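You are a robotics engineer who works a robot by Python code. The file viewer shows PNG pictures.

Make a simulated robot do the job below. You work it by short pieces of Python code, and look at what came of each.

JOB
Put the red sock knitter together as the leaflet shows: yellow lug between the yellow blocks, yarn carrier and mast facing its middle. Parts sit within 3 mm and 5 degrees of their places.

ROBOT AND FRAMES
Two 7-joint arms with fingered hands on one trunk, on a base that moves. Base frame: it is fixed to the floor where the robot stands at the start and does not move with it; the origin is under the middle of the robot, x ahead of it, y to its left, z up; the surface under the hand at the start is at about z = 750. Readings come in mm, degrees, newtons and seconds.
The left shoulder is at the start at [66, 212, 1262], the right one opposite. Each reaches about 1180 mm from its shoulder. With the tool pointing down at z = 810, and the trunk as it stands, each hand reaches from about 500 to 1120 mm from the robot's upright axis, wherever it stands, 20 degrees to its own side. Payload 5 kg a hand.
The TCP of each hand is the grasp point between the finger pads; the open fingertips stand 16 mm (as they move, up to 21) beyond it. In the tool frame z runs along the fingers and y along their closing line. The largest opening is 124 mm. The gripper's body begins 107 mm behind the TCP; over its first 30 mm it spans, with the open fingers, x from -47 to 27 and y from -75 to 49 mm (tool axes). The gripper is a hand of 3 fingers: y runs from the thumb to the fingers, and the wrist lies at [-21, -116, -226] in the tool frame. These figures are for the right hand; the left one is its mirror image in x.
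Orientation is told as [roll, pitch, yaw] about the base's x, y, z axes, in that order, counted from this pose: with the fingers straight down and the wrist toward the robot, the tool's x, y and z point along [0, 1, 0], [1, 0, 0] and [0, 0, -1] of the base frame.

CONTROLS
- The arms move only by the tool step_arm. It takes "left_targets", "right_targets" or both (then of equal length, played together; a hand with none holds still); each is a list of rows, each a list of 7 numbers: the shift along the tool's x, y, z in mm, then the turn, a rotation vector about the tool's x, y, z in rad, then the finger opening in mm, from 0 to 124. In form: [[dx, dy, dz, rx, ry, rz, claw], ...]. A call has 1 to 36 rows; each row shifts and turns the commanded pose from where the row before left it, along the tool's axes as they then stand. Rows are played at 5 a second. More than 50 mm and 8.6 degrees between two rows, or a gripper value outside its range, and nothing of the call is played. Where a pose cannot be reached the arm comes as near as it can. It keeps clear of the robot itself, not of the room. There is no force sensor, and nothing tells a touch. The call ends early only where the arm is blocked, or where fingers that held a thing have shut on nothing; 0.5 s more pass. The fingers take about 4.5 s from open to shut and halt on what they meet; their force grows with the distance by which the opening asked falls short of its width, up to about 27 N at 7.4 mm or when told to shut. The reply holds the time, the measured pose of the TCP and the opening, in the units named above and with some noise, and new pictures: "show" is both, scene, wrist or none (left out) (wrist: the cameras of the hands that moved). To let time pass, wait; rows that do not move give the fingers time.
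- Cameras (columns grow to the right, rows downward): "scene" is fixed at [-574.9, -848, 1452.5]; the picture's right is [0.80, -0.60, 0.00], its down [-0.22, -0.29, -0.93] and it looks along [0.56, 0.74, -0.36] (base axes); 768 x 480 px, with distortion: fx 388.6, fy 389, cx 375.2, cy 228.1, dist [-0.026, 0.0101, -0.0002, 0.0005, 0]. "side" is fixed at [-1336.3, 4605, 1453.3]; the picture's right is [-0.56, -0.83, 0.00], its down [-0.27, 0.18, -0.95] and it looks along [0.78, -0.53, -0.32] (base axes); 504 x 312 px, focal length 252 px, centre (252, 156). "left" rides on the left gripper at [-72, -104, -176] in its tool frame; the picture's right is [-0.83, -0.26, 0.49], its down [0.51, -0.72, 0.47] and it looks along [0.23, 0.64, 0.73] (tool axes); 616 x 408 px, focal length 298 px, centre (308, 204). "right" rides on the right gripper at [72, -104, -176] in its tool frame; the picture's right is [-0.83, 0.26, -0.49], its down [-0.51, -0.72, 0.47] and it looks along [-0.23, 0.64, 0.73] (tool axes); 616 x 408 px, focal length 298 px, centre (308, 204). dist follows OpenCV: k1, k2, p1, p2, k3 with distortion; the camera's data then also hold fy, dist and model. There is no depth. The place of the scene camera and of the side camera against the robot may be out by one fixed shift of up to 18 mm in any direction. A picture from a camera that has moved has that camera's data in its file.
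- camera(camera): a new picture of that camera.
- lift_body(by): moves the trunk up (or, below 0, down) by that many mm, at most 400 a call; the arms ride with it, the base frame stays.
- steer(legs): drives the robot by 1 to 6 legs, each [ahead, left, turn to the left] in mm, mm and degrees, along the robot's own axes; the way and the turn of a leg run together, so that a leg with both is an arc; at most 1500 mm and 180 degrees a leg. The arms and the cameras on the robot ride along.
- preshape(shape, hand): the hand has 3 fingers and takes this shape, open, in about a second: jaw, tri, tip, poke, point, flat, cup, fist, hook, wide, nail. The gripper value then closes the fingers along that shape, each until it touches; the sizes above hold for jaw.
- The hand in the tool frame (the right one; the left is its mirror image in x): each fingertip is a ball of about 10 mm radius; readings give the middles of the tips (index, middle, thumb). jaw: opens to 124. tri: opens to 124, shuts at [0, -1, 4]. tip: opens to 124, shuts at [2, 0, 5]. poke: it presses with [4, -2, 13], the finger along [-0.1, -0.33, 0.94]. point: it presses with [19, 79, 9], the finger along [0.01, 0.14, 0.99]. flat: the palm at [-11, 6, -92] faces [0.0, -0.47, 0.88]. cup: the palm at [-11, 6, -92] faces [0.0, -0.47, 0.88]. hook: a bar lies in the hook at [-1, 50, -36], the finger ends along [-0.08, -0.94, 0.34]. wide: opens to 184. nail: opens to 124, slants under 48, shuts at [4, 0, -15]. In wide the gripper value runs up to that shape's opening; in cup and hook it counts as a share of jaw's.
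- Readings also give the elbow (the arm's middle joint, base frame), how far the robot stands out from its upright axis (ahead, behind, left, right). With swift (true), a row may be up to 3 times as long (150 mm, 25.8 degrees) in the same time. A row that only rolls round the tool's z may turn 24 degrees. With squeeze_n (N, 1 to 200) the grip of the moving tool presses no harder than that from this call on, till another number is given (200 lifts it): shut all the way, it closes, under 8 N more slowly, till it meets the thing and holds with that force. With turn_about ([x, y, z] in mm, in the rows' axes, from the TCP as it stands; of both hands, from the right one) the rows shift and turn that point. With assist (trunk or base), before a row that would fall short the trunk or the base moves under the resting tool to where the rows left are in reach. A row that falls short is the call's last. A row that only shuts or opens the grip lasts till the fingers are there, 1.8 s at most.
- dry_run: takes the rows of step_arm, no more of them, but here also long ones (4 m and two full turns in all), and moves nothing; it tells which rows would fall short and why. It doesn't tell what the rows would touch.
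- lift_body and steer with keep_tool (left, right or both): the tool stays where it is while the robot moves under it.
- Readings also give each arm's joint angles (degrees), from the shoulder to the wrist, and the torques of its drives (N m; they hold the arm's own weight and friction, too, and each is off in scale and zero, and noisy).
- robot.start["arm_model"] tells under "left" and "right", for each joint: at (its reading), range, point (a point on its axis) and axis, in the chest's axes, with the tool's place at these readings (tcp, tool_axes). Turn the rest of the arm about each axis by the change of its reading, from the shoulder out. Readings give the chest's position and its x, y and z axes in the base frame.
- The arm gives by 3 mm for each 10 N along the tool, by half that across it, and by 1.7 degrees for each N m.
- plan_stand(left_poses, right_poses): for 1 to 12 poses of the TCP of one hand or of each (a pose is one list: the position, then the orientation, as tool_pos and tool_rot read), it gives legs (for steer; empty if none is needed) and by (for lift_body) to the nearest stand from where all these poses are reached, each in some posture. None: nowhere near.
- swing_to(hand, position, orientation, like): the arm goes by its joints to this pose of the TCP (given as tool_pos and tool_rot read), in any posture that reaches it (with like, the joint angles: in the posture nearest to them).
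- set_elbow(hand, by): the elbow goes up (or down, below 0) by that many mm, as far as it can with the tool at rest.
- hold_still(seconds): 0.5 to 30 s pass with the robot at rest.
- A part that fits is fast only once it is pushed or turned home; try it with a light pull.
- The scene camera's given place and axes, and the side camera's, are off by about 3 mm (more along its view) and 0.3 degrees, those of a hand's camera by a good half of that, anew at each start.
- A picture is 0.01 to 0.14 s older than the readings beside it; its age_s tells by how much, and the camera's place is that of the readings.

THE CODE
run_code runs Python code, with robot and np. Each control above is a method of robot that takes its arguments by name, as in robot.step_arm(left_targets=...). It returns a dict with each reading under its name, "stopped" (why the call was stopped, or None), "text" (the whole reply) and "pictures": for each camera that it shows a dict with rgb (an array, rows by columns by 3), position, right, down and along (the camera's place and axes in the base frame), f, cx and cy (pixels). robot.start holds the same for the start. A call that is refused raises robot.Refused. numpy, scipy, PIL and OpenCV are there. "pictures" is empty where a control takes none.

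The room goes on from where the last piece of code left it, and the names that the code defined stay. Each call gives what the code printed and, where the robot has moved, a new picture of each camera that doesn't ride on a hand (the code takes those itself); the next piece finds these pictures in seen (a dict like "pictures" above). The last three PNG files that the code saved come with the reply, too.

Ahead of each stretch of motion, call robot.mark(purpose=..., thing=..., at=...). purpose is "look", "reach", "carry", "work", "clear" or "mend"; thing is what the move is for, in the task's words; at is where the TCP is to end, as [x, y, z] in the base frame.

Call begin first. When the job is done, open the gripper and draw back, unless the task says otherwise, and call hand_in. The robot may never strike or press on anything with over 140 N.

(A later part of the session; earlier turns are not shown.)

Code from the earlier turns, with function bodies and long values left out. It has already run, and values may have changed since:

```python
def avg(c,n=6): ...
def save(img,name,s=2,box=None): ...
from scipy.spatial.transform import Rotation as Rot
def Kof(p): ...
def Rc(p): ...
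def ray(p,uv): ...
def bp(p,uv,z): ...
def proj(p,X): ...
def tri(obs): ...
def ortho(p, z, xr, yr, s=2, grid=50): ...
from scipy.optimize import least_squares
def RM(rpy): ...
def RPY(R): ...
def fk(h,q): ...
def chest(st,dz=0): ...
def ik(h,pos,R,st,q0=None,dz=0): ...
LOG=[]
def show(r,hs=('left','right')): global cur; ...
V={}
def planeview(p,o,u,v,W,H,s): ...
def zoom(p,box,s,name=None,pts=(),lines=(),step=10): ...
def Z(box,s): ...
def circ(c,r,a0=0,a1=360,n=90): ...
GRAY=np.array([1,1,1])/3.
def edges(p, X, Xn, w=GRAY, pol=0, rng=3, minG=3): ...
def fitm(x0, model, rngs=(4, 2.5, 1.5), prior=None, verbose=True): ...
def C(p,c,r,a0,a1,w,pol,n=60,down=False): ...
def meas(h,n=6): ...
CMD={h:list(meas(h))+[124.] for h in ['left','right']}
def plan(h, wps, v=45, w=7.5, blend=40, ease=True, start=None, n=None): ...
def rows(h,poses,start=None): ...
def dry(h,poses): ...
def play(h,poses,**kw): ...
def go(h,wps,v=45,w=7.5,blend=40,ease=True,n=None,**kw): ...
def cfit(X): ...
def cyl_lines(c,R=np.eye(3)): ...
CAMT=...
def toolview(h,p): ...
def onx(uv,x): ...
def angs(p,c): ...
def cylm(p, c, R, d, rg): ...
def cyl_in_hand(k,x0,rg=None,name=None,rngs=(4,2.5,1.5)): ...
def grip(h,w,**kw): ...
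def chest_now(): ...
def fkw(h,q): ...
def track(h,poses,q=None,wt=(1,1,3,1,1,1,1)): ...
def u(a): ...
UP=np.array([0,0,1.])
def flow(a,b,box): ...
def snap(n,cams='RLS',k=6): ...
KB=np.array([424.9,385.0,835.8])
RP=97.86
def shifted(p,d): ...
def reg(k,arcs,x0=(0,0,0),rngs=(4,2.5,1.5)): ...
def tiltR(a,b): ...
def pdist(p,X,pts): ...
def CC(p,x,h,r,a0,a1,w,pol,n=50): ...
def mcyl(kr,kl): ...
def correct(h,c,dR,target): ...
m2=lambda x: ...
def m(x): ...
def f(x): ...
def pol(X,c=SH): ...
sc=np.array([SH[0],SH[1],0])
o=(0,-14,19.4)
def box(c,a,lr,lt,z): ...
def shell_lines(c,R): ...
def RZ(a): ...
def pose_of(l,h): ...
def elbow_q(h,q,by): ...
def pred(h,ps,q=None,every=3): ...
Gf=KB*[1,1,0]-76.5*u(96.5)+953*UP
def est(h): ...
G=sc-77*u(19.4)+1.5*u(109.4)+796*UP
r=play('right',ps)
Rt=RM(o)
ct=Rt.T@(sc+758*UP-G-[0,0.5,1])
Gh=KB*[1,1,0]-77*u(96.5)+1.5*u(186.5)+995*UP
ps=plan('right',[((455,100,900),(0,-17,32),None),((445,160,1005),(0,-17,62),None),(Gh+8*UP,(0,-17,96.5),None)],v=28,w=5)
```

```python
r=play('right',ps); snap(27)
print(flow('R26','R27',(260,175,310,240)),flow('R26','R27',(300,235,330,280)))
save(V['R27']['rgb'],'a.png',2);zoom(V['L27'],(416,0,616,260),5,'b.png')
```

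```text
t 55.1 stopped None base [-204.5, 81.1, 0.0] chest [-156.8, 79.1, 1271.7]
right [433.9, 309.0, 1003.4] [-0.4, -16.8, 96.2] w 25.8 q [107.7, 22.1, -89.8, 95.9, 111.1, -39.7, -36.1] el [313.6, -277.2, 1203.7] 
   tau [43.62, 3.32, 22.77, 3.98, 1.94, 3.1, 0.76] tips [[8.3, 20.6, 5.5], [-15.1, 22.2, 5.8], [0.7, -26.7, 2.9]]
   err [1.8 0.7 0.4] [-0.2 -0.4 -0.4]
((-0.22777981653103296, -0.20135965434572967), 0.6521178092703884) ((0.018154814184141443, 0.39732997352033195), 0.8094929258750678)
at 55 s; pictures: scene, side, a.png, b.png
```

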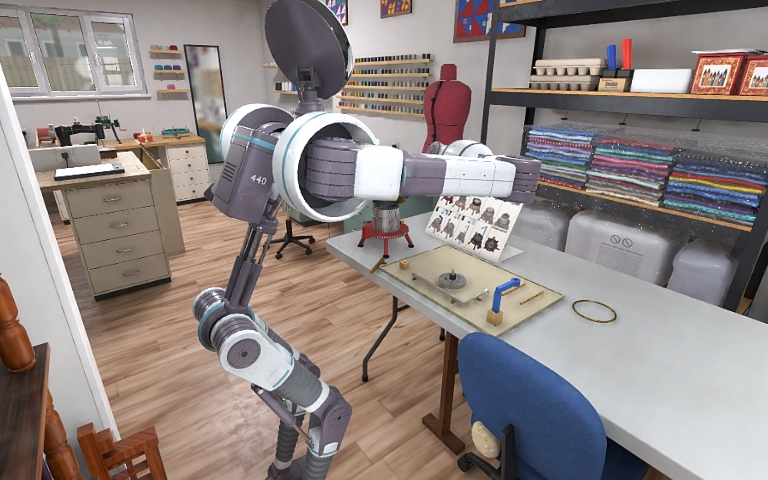

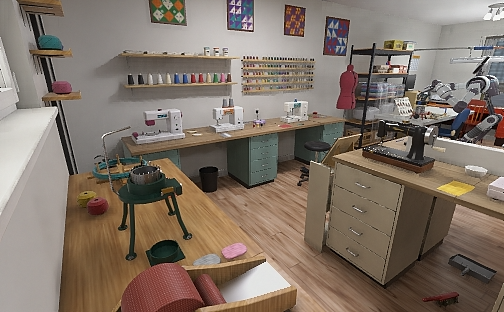

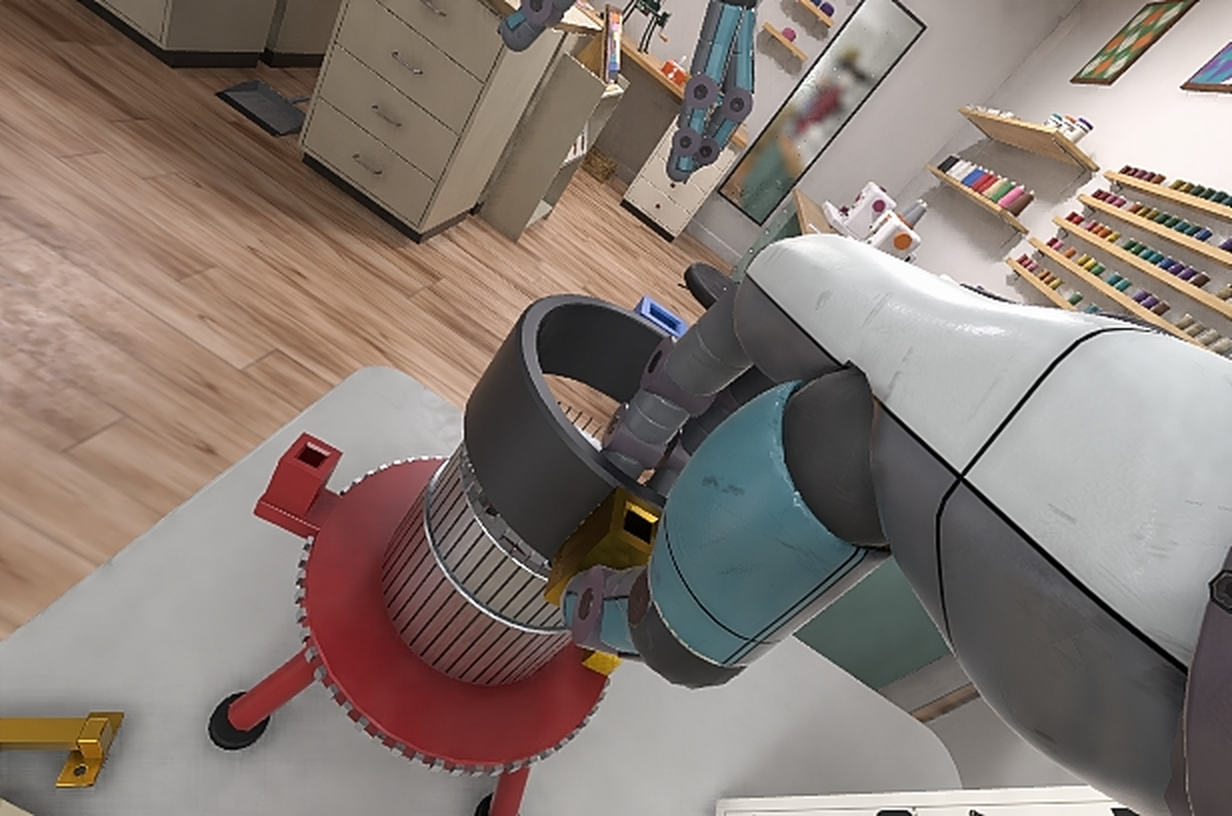

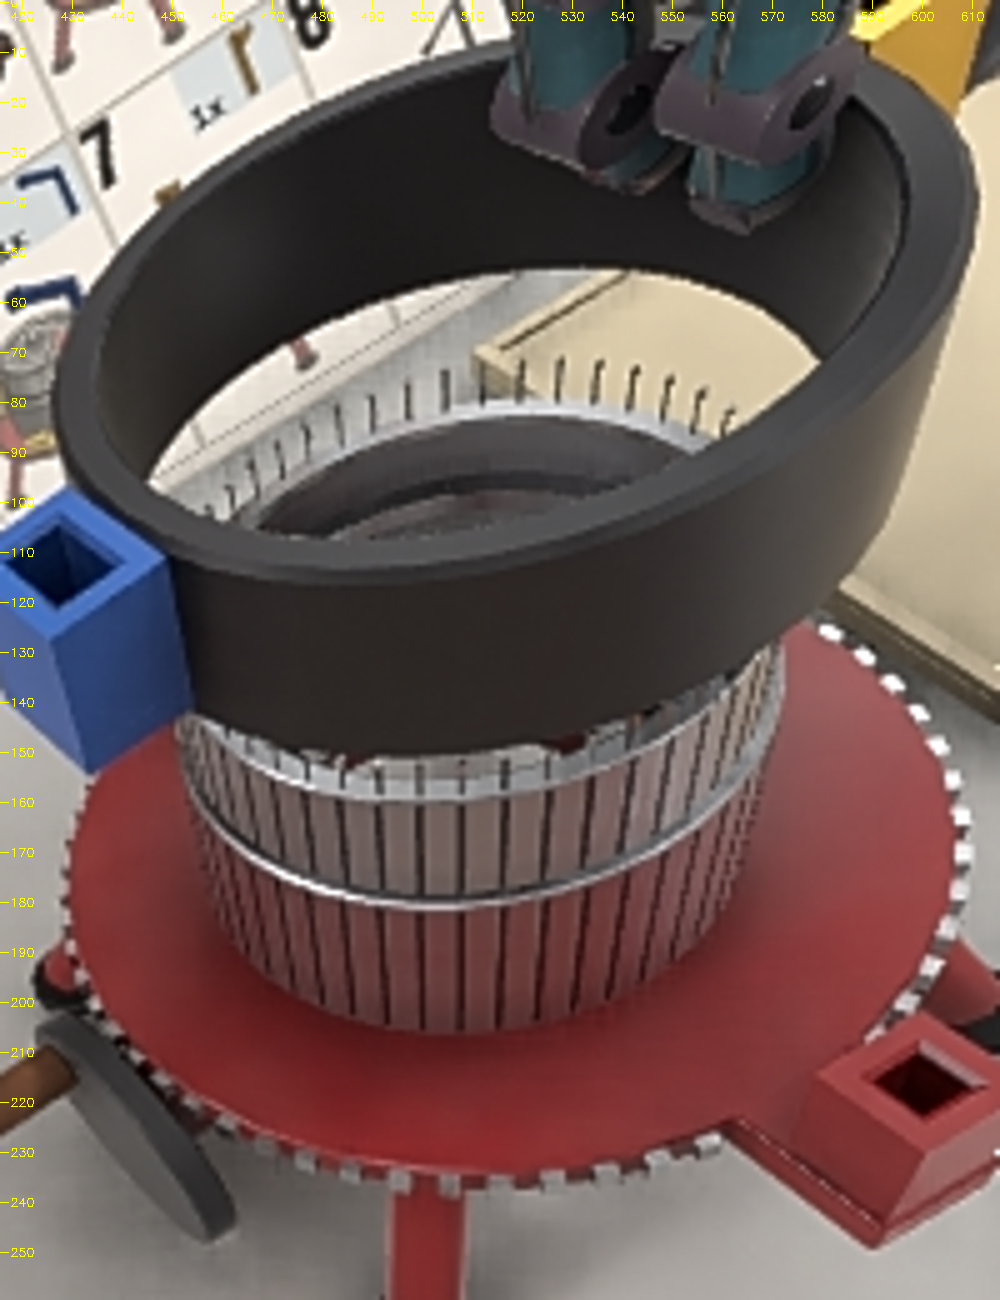

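```python
def asL1(k):
    for a in ['position','right','down','along']: V[k][a]=V['L1'][a]
asL1('L27'); reg('L27',[(75,170),(205,265)]); reg('R27',[(140,170),(205,350)],x0=(0,2,2.5))
def mshell(kr,kl):
    def m(x):
        ri,ro,H,rt,rti=x[5:10]
        return [CC(V[kr],x,0,ro,165,250,GRAY,1),CC(V[kr],x,0,ri,65,115,GRAY,-1),CC(V[kr],x,H,rt,112,150,GRAY,1),
                CC(V[kl],x,0,ro,115,215,GRAY,1),CC(V[kl],x,0,ri,-85,30,GRAY,-1),CC(V[kl],x,H,rt,-25,55,GRAY,1),CC(V[kl],x,H,rti,175,205,GRAY,-1),CC(V[kl],x,H,rti,80,95,GRAY,-1,15)]
    return m
m=mshell('R27r','L27r'); d0=np.array([61.3,70.5,49,69.5,61.5])
xs=fitm(np.r_[427,385,961,0,0,d0],m,(6,4,2,1.5),prior=lambda x:(x[5:]-d0)*0.5)
Rs=tiltR(*xs[3:5])@RZ(6.5)
zoom(V['R27r'],(130,130,390,400),4,'a.png',lines=shell_lines(xs[:3],Rs)+[circ(KB,RP)])
zoom(V['L27r'],(396,0,616,250),5,'b.png',lines=shell_lines(xs[:3],Rs)+[circ(KB,RP)])
l=cur; T=np.array(l['right_tool_pos']);print([T+RM(l['right_tool_rot'])@t for t in l['right_fingertips']])
```

```text
fit [-1.5, 0.52, 1.57] [(38, 0.22), (40, 0.13)]
fit [-2.74, 4.02, 1.69] [(40, 0.13), (39, 0.13)]
fit [427.98, 382.88, 963.02, 0.22, -0.56, 61.68, 69.51, 49.87, 69.11, 60.54] [(42, 0.48), (29, 0.14), (35, 0.18), (42, 0.31), (50, 0.08), (45, 0.1), (36, 0.14), (5, 0.22)]
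[array([ 423.4,  329.3, 1004. ]), array([ 446.5,  333.4, 1004.4]), array([435.9, 284.4, 992.9])]
at 55 s; pictures: a.png, b.png
```

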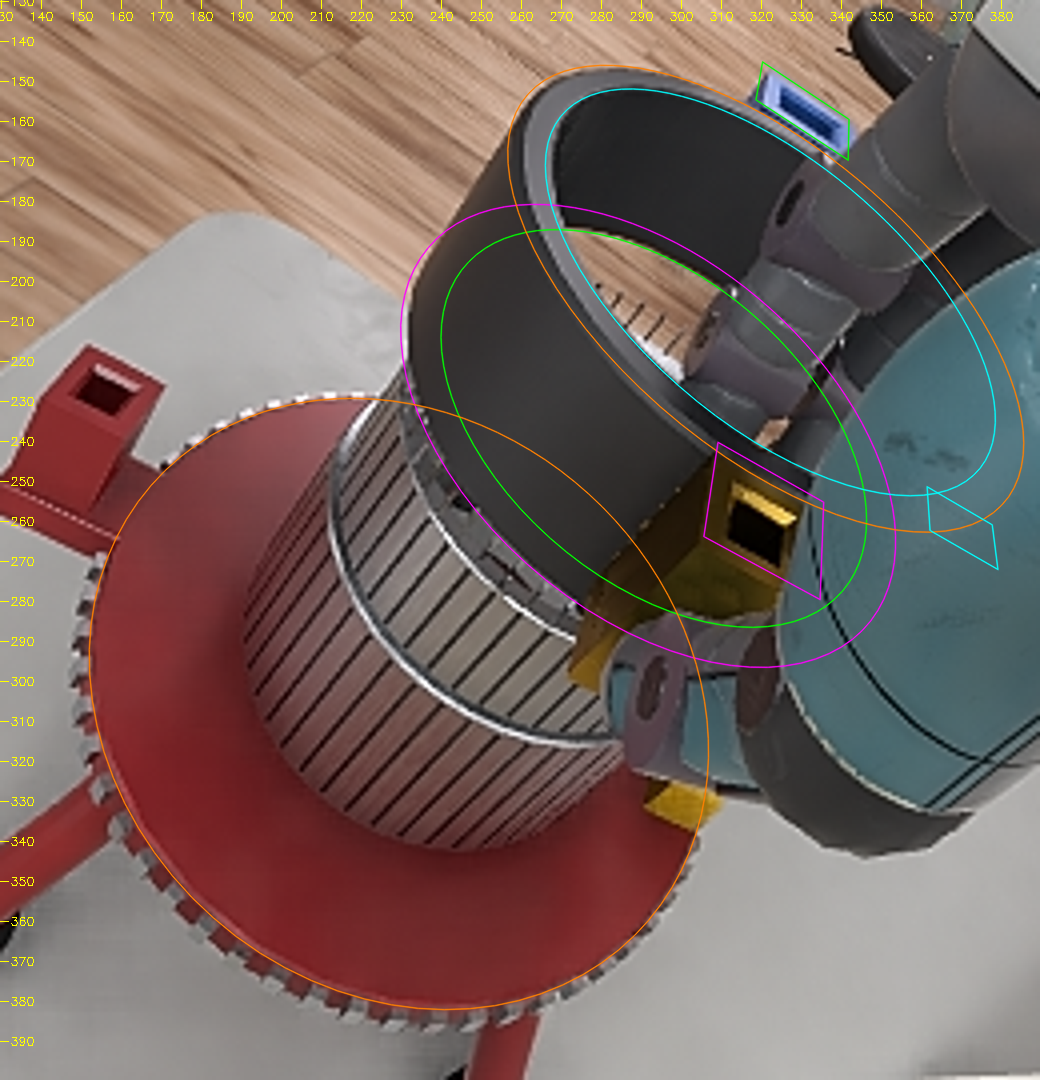

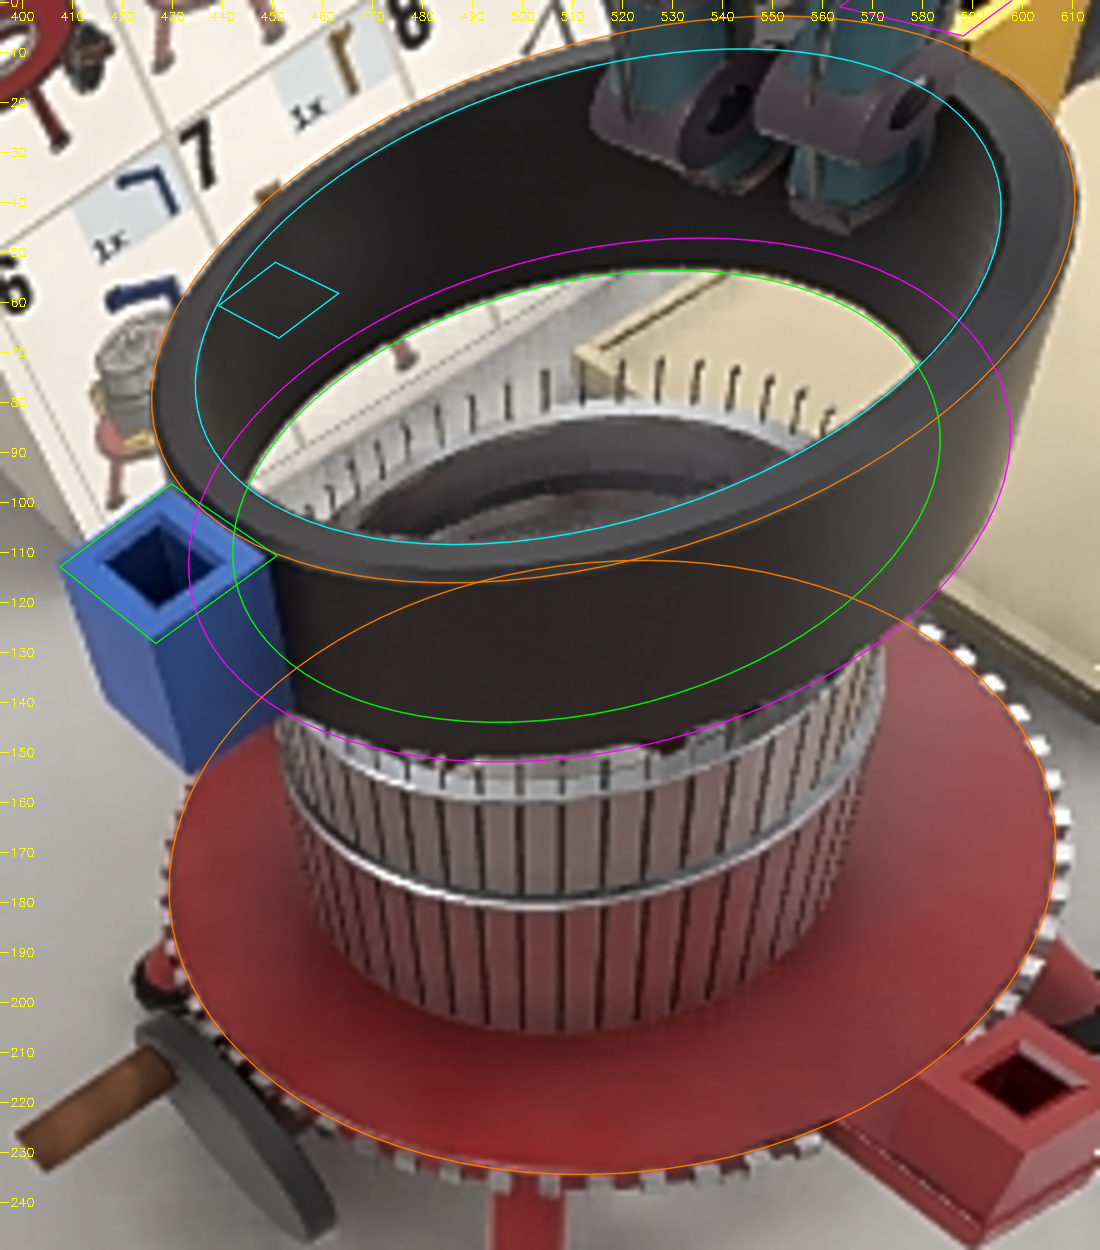

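```python
zl=Z((396,0),5)
top=bp(V['L27r'],[zl(*a) for a in [(171,487),(265,557),(152,637),(58,562)]],xs[2]+52.5); print(top,pol(top.mean(0),xs),np.linalg.norm(top-np.roll(top,1,0),axis=1))
for zz in range(965,985,3): print(zz,proj(V['L27r'],np.r_[top[2,:2],zz]),zl(192,775))
# crank wheel in the knitter's tangential plane
def wheel(rad,zc,r): 
    a=np.linspace(0,2*np.pi,60); return KB*[1,1,0]+rad*u(96.5)+zc*UP+r*np.cos(a)[:,None]*u(6.5)+r*np.sin(a)[:,None]*UP
zr=Z((150,130),4)
pl=[zl(*a) for a in [(175,1012),(230,1045),(290,1120),(333,1205)]]; pr=[zr(*a) for a in [(55,385),(85,315),(150,260),(230,233),(290,236)]]
f=lambda x:np.r_[pdist(V['L27r'],wheel(x[0],x[1],x[2]),pl),pdist(V['R17r'],wheel(x[0]+7,x[1],x[2]),pr),pdist(V['L27r'],wheel(x[0]+7,x[1],x[2]),[zl(*a) for a in [(135,1035),(230,1185),(300,1242)]])]
s=least_squares(f,[105,810,32]); print('wheel',s.x,abs(s.fun).mean())
def K(r,a,z): return np.array([KB[0],KB[1],0])+r*u(a)+z*UP
RL=RM((-60,0,6.5)); GL=K(87,96.5,917+37)
psl=plan('left',[(GL-55*RL[:,2],RL,60)],w=6.5)
q=pred('left',psl+plan('left',[(GL,None,None),(GL-80*UP,None,None)],start=psl[-1],blend=0))
tg=correct('right',xs[:3],tiltR(*xs[3:5]).T,K(0,0,950))
psr=plan('right',[tg,(tg[0]-33*UP,None,None)],n=len(psl),blend=0)
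print(robot.dry_run(left_targets=rows('left',psl),right_targets=rows('right',psr))['text'])
```

```text
[[ 434.   453.9 1015.5]
 [ 404.9  451.6 1015.5]
 [ 402.6  475.5 1015.5]
 [ 433.2  478.9 1015.5]] [[  82.7   96.5 1015.5]] [25.  29.2 24.  30.8]
965 [435.6 158.5] (434.0, 154.6)
968 [435.1 156.8] (434.0, 154.6)
971 [434.6 155.2] (434.0, 154.6)
974 [434.1 153.4] (434.0, 154.6)
977 [433.6 151.7] (434.0, 154.6)
980 [433.  149.9] (434.0, 154.6)
983 [432.5 148.2] (434.0, 154.6)
wheel [102.9 800.8  40.9] 1.0272835366050972
2 tcp [ 324.  593. 1048.] q [ 18.  53.  37. 123.  70. -91.  16.] el [-144.  685.  990.] wr [ 204.  658. 1263.] margin 21 err 0.0
5 tcp [ 356.  565. 1023.] q [ 22.  46.  34. 117.  76. -87.  19.] el [-126.  650.  946.] wr [ 230.  690. 1206.] margin 27 err 0.0
8 tcp [388. 537. 998.] q [ 25.  39.  32. 110.  82. -83.  21.] el [-108.  604.  901.] wr [ 255.  708. 1132.] margin 32 err 0.0
11 tcp [410. 519. 982.] q [ 27.  33.  31. 105.  86. -80.  21.] el [-95. 567. 873.] wr [ 271.  710. 1076.] margin 35 err 0.0
14 tcp [415. 471. 919.] q [ 25.  28.  27. 106.  82. -76.  18.] el [-111.  528.  847.] wr [ 277.  663. 1013.] margin 38 err 0.0
16 tcp [415. 471. 874.] q [ 23.  26.  27. 103.  82. -74.  13.] el [-120.  514.  839.] wr [277. 663. 968.] margin 41 err 0.0
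every row is in reach
left fingertips at the last pose, as now bent (base frame): [[483.0, 518.0, 987.0], [482.0, 530.0, 965.0], [341.0, 508.0, 981.0]]
right fingertips at the last pose, as now bent (base frame): [[417.0, 332.0, 959.0], [441.0, 336.0, 960.0], [430.0, 287.0, 947.0]]
at 55 s; pictures: scene, side
```

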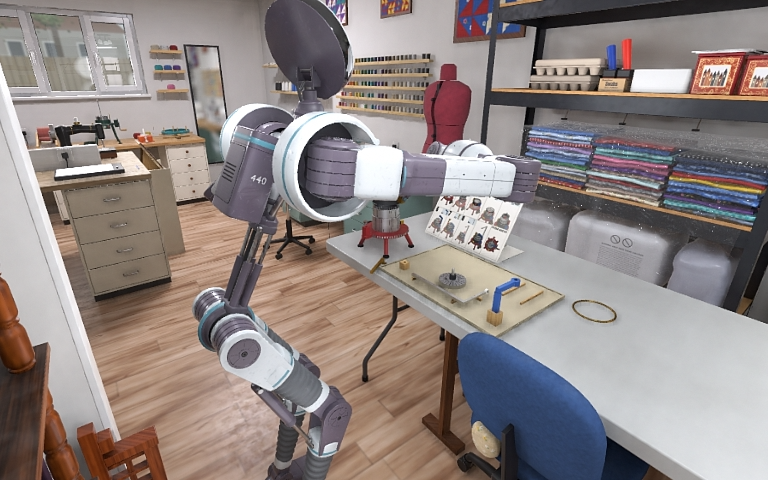

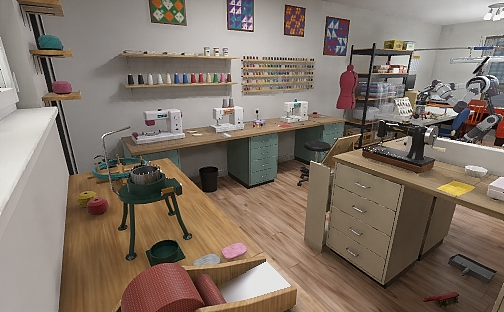

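```python
def play2(pl,pr,**kw):
    n=max(len(pl),len(pr)); pl=pl+[pl[-1]]*(n-len(pl)); pr=pr+[pr[-1]]*(n-len(pr))
    r=robot.step_arm(left_targets=rows('left',pl),right_targets=rows('right',pr),**kw); CMD['left']=list(pl[-1]);CMD['right']=list(pr[-1])
    if r['stopped']: print('STOPPED',r['stopped'])
    show(r)
    for h in CMD: print('   err',h,np.array(r[h+'_tool_pos'])-CMD[h][0],np.degrees(Rot.from_matrix(RM(r[h+'_tool_rot'])@CMD[h][1].T).as_rotvec()))
    return r
CMD['left']=[np.mean([l['left_tool_pos'] for l in LOG],0),RM(np.mean([l['left_tool_rot'] for l in LOG],0)),124.]; print(CMD['left'][0])
psl=plan('left',[(GL-55*RL[:,2],RL,60)],w=6.5); psl=[(p,R,60.) for p,R,w in psl]
robot.mark(purpose='carry',thing='cam shell onto the cylinder',at=psr[-1][0].tolist())
r=play2(psl,psr); snap(28)
save(V['R28']['rgb'],'a.png',2);save(V['L28']['rgb'],'b.png',2)
```

```text
[ 304.7  611.2 1065. ]
t 57.8 stopped None base [-204.5, 81.1, 0.0] chest [-156.9, 79.1, 1271.2]
left [408.4, 517.8, 981.7] [-60.1, 0.0, 6.5] w 59.5 q [26.6, 33.4, 30.8, 105.4, 86.8, -79.5, 21.4] el [-97.0, 571.0, 873.9] 
   tau [19.26, 27.88, 8.16, 11.49, 1.27, 1.24, -0.07] tips [[-7.8, 40.0, 4.9], [14.8, 39.9, 5.0], [0.0, -39.2, 3.1]]
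right [428.8, 312.5, 960.3] [0.4, -16.8, 96.5] w 25.9 q [105.6, 21.3, -92.1, 94.4, 111.7, -37.9, -39.1] el [314.2, -271.3, 1185.1] 
   tau [39.79, 2.57, 21.91, 3.49, 1.9, 2.55, 0.74] tips [[8.3, 20.6, 5.5], [-15.1, 22.2, 5.8], [0.7, -26.7, 2.9]]
   err left [-1.3 -1.   0.2] [-0.1 -0.  -0. ]
   err right [-0.6  1.9  3.1] [-0.  -0.2  0.1]
at 58 s; pictures: scene, side, a.png, b.png
```

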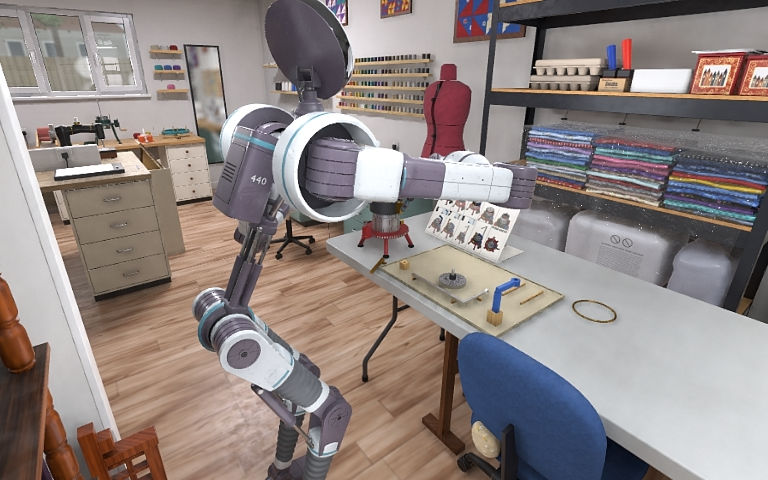

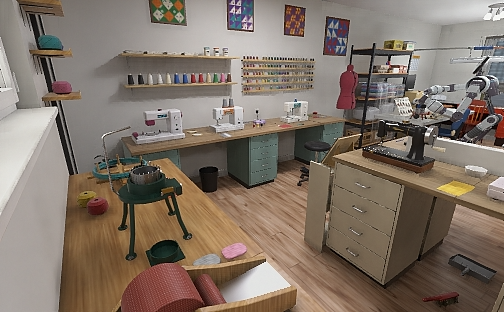

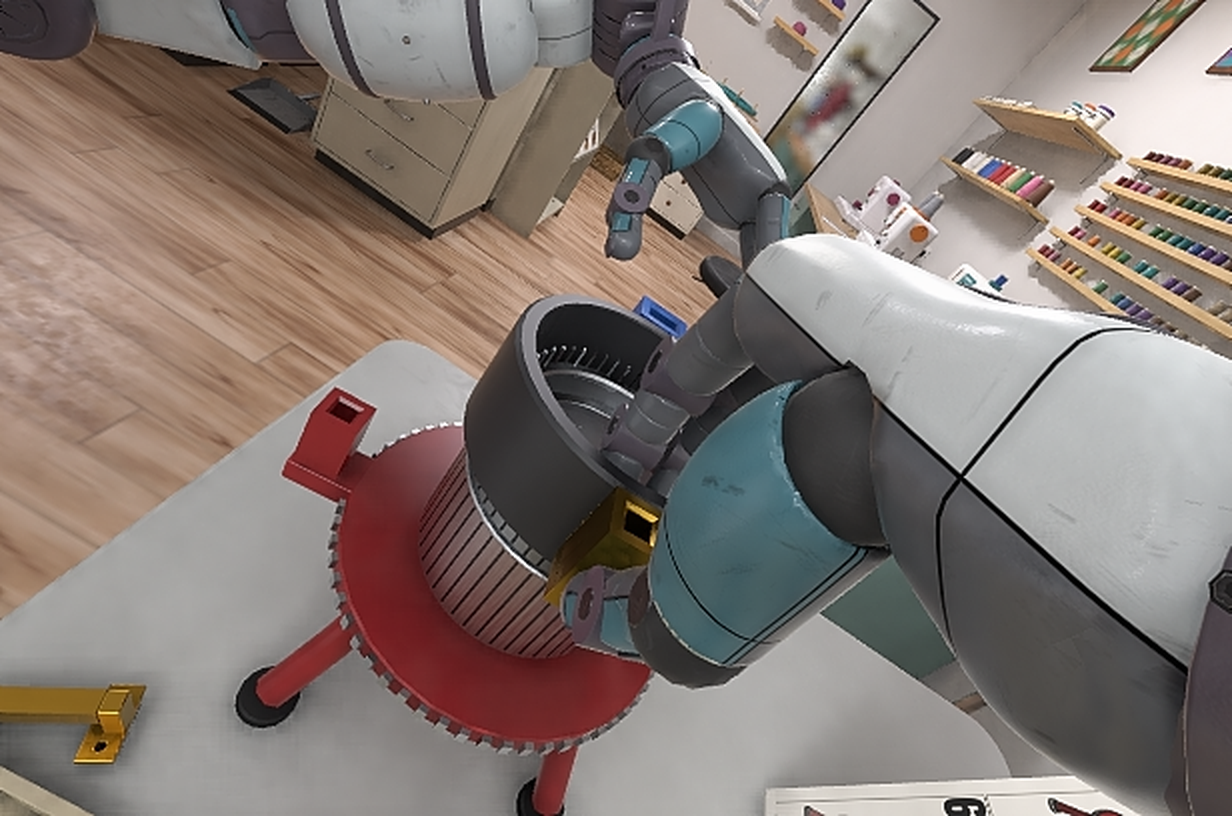

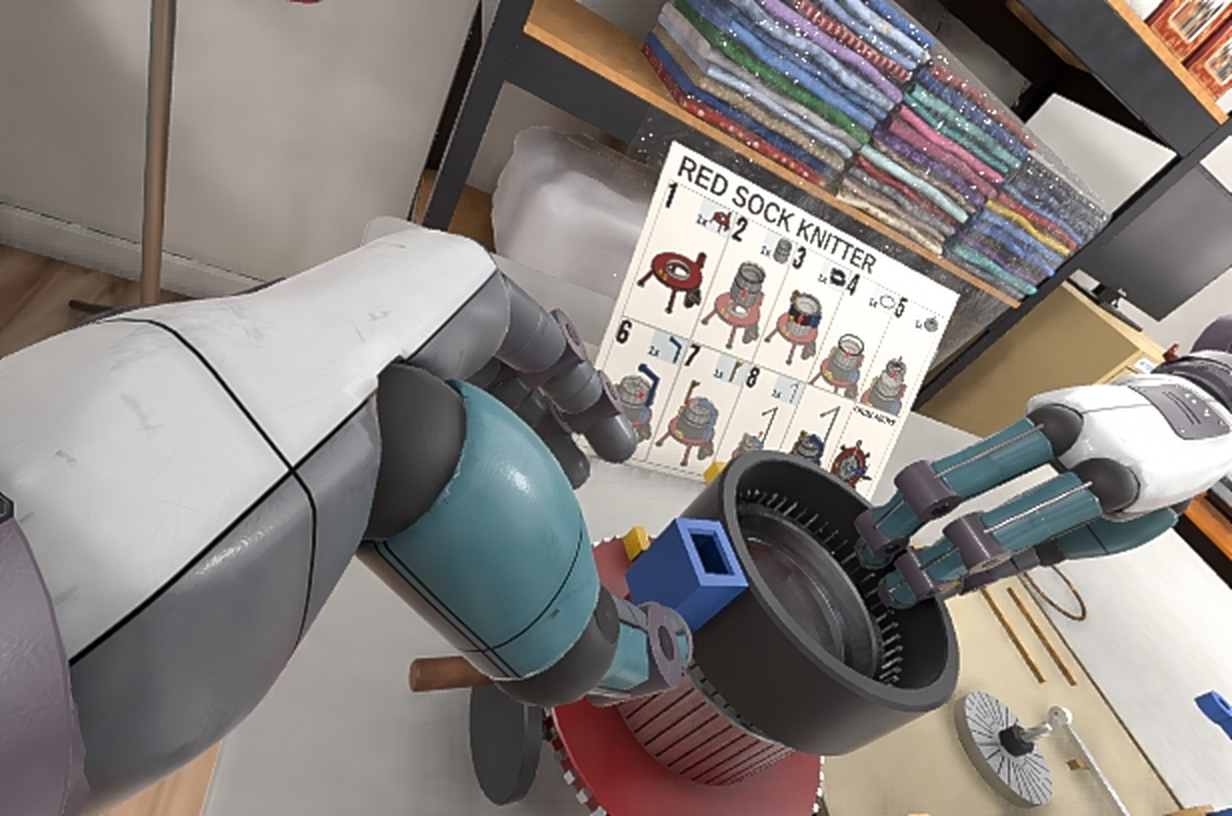

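```python
reg('L28',[(118,150),(205,225),(20,35)]); reg('R28',[(140,170),(205,345)],x0=(-1,3,2))
DS=xs[5:10].copy()
def mshell2(kr,kl):
    def m(x):
        ri,ro,H,rt,rti=DS
        return [CC(V[kr],x,0,ro,165,250,GRAY,1),CC(V[kr],x,H,rt,112,150,GRAY,1),
                CC(V[kl],x,0,ro,135,215,None,0),CC(V[kl],x,H,rt,-35,25,GRAY,1),CC(V[kl],x,H,rt,215,250,GRAY,1),CC(V[kl],x,H,rti,70,190,GRAY,1)]
    return m
m=mshell2('R28r','L28r'); xs2=fitm([424.5,386.5,919.5,0,0],m,(5,3,2,1.5))
Rs=tiltR(*xs2[3:5])@RZ(6.5)
zoom(V['R28r'],(130,130,390,400),4,'a.png',lines=shell_lines(xs2[:3],Rs)+[circ(KB,RP)])
zoom(V['L28r'],(260,210,490,408),5,'b.png',lines=shell_lines(xs2[:3],Rs)+[circ(KB,RP)])
print(V['L28']['position'], CMD['left'][0]+CMD['left'][1]@CAMT['left']['position'],V['L28r']['position'], est('left')[0])
```

```text
fit [-0.35, -0.07, 2.27] [(19, 0.12), (8, 0.12), (40, 0.13)]
fit [-2.93, 2.93, 2.36] [(40, 0.13), (40, 0.13)]
fit [423.32, 382.4, 916.88, 0.17, 1.05] [(25, 0.71), (35, 0.38), (41, 0.35), (14, 1.43), (50, 0.15), (50, 0.22)]
[ 291.5  623.  1131.5] [ 293.1  622.7 1131.9] [ 291.8  623.1 1129.2] [408.7 518.1 981.6]
at 58 s; pictures: a.png, b.png
```

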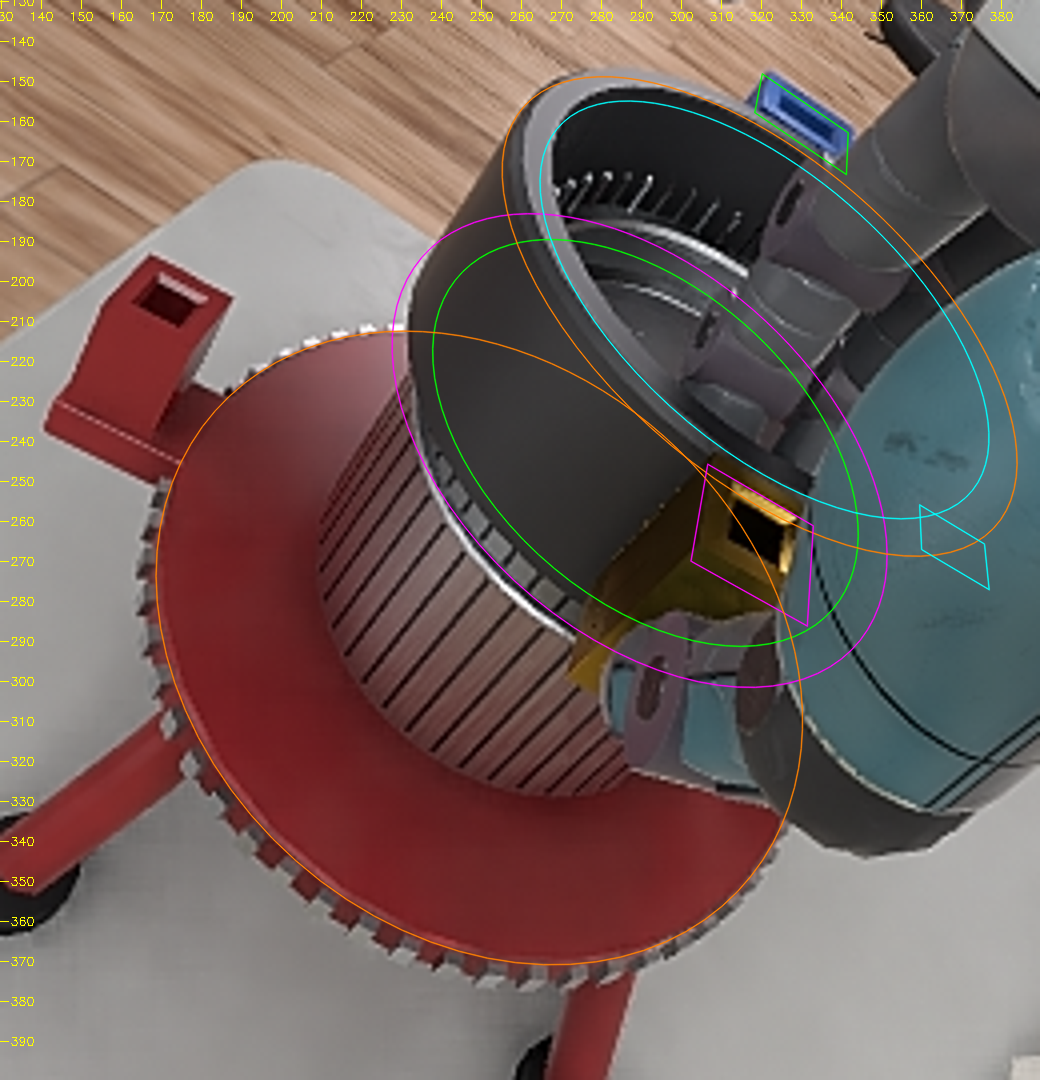

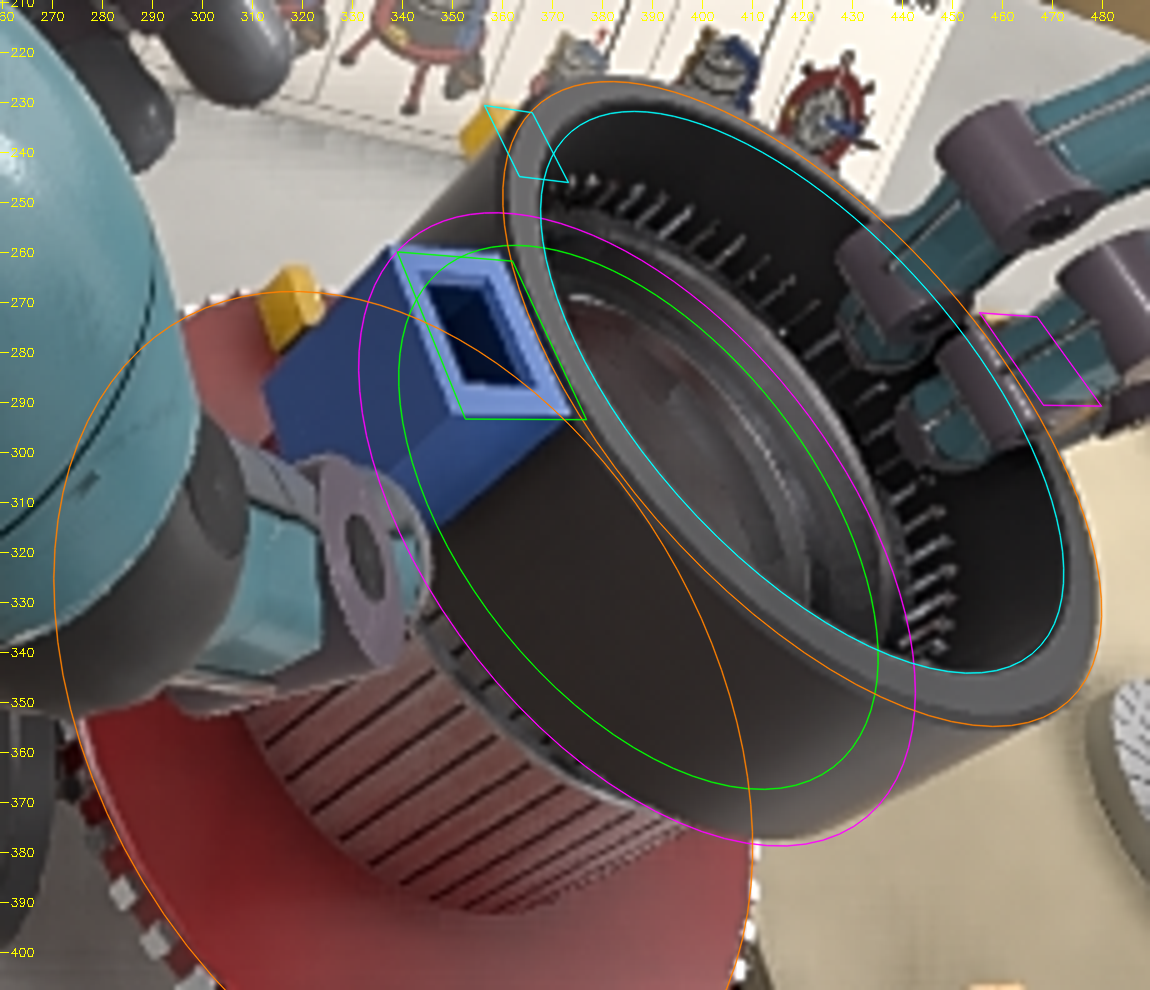

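```python
def carry(pa,pb,c,R): 
    M=Rc(pb).T@Rc(pa); return pb['position']+M@(c-pa['position']),M@R
c28,R28=carry(V['R27r'],V['R28r'],xs[:3],tiltR(*xs[3:5])@RZ(6.5)); print(c28,Rot.from_matrix(R28).as_euler('xyz',degrees=True))
zl=Z((260,210),5); bl=[zl(*a) for a in [(390,246),(499,255),(572,416),(453,414)]]
for k in ['L28','L28r']:
    top=bp(V[k],bl,c28[2]+52.5); print(k,top.mean(0),np.linalg.norm(top-np.roll(top,1,0),axis=1))
print(c28+R28@[0,82.5,52.5])
zoom(V['L28'],(260,210,490,408),5,'b.png',lines=shell_lines(c28,R28)+[circ(KB,RP)])
```

```text
[423.1 385.7 919.3] [-0.   0.2  7. ]
L28 [415.  466.5 971.8] [30.8 24.2 31.  25.1]
L28r [413.6 468.8 971.8] [30.4 23.9 30.6 24.7]
[413.3 467.6 971.8]
at 58 s; pictures: b.png
```

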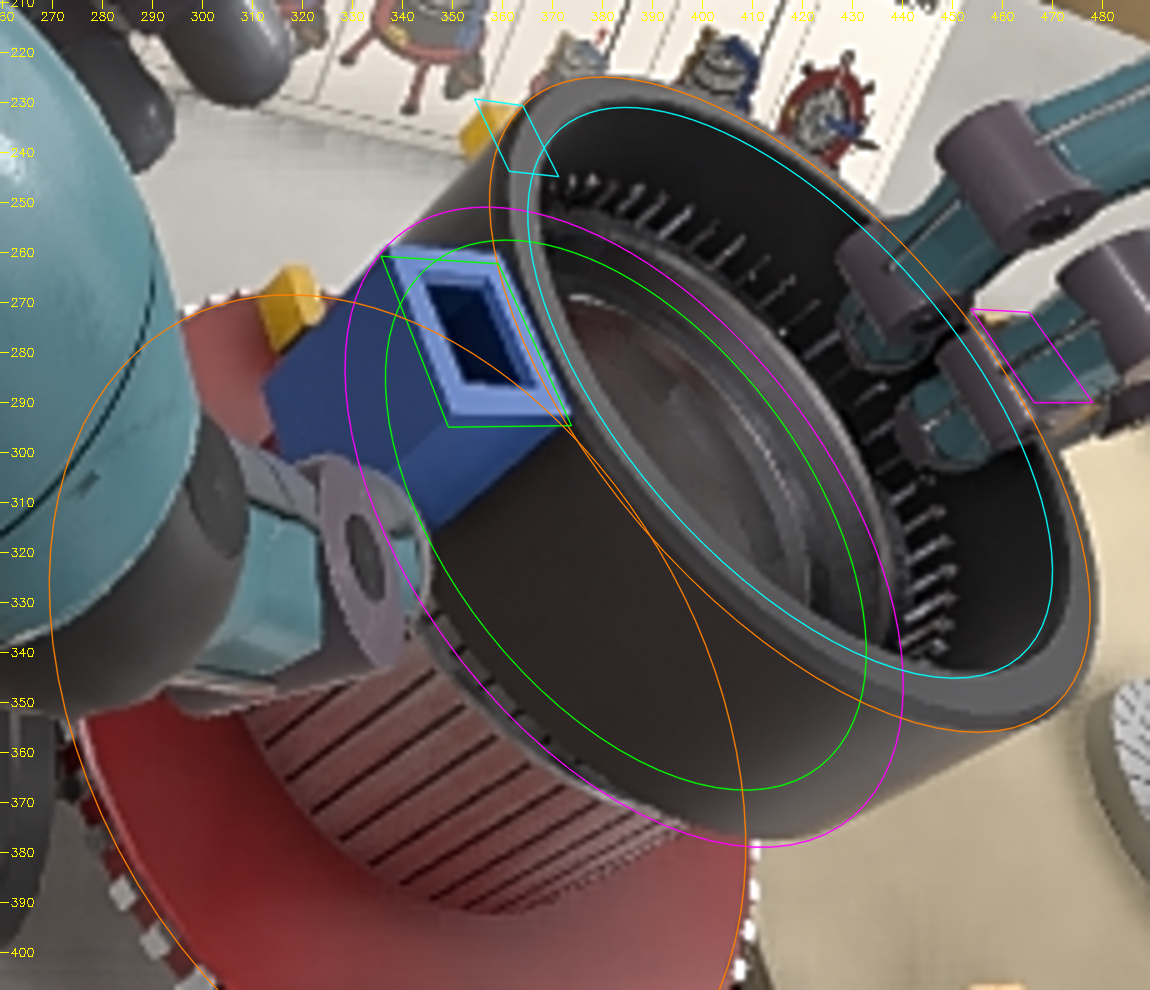

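```python
GL=np.array([414.6,467.7,958.])+4.5*u(96.5)
robot.mark(purpose='reach',thing='cam shell, by its blue socket',at=GL.tolist())
go('left',[(GL,None,56)],v=22)
snap(29,'RL',4)
zoom(V['L29'],(240,170,460,380),4,'a.png'); zoom(V['R29'],(270,90,400,200),7,'b.png')
```

```text
t 59.3 stopped None base [-204.5, 81.1, 0.0] chest [-157.1, 79.0, 1271.2]
left [412.6, 473.4, 957.8] [-59.9, -0.1, 6.6] w 56.8 q [25.2, 30.4, 27.5, 108.7, 83.3, -76.4, 22.5] el [-107.1, 547.1, 858.9] 
   tau [16.97, 24.72, 7.5, 12.18, 1.33, 1.33, 0.05] tips [[-8.6, 37.9, 5.0], [15.4, 38.0, 5.5], [-0.1, -39.5, 3.1]]
   err [-1.5  1.2 -0.2] [ 0.1 -0.1  0.1]
at 59 s; pictures: scene, side, a.png, b.png
```

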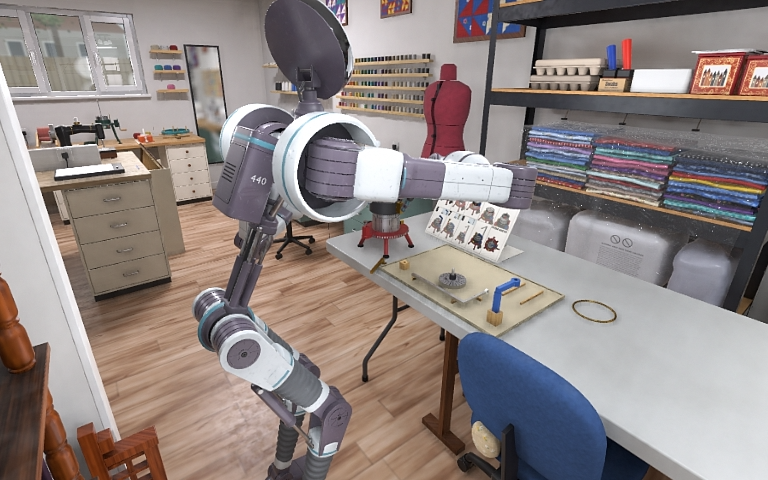

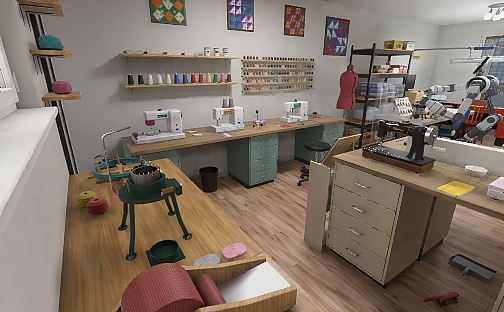

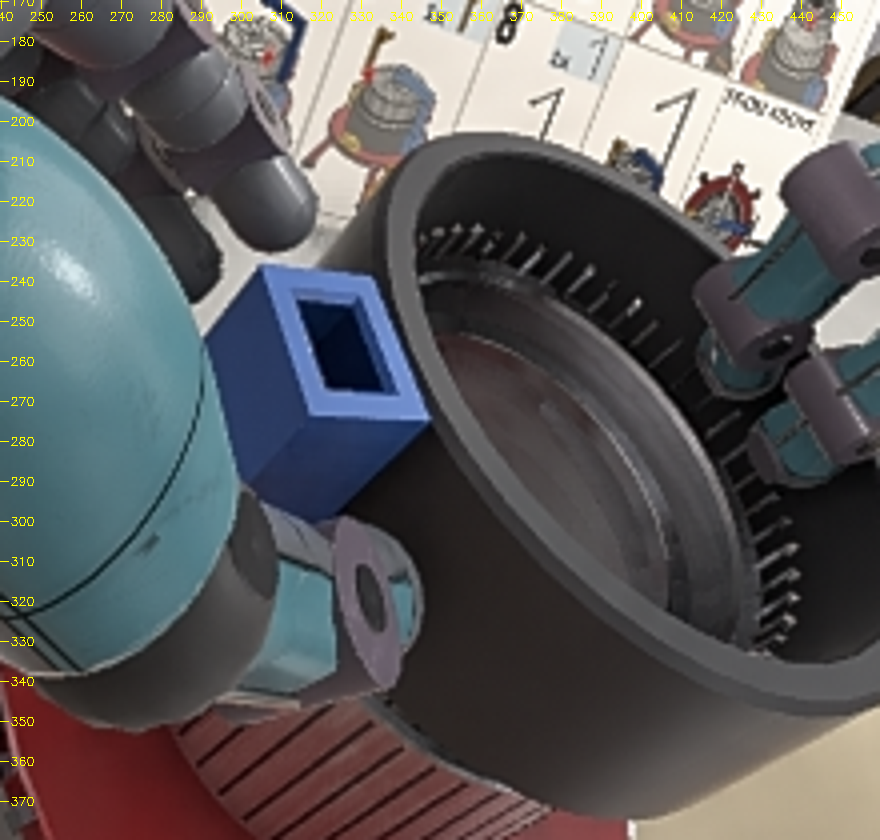

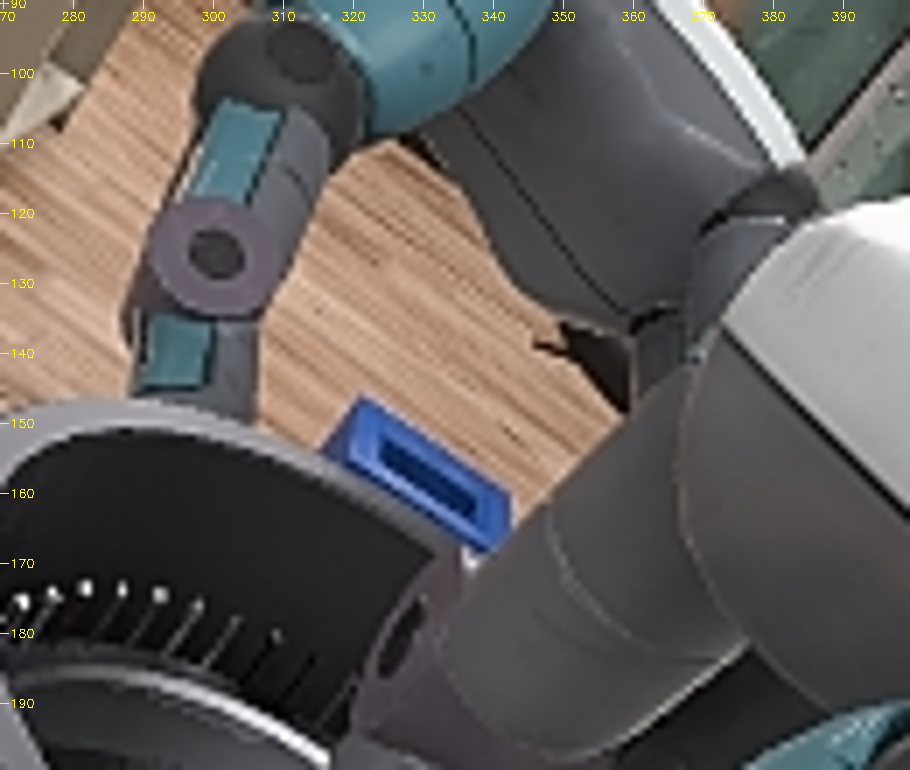

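```python
zl=Z((240,170),4); bl=np.array([zl(*a) for a in [(261,264),(371,272),(431,420),(308,416)]])
pt=toolview('left',V['L29']); Rl=RM(cur['left_tool_rot'])
def f(x): return (proj(pt,(box(x,97,24.5,30.4,x[2])[[1,2,3,0]])@Rl)-bl).ravel()
s=least_squares(f,[0,-4,14.]); print('socket top from TCP',s.x,abs(s.fun).max())
tp=np.array([[(Rl@t-s.x)@u(97),(Rl@t-s.x)@u(7),(Rl@t-s.x)[2]] for t in cur['left_fingertips']]); print(tp)
if tp[1,0]<11.5 and tp[0,2]<-5:
    grip('left',0); snap(30,'RL',4)
    print(flow('R29','R30',(260,140,345,240)))
    zoom(V['L30'],(240,170,460,380),4,'a.png')
```

```text
socket top from TCP [-1.6 -4.  18.4] 0.7310629333103122
[[ -5.2  39.9 -13.4]
 [  6.4  40.1 -34.4]
 [  1.3 -37.5 -19.9]]
t 61.5 stopped None base [-204.5, 81.1, 0.0] chest [-157.1, 79.0, 1271.2]
left [412.6, 473.3, 957.7] [-60.2, 0.0, 6.5] w 23.0 q [25.2, 30.3, 27.5, 108.7, 83.3, -76.3, 22.5] el [-107.1, 547.1, 858.9] 
   tau [17.2, 24.52, 8.84, 11.72, 1.47, 1.07, -0.09] tips [[-8.7, 20.2, 4.2], [16.0, 20.6, 3.9], [0.4, -25.6, 2.7]]
   err [-1.5  1.1 -0.3] [-0.2 -0.  -0. ]
((0.17141452946732016, 0.1303567883120067), 0.9273663464729349)
at 62 s; pictures: scene, side, a.png
```

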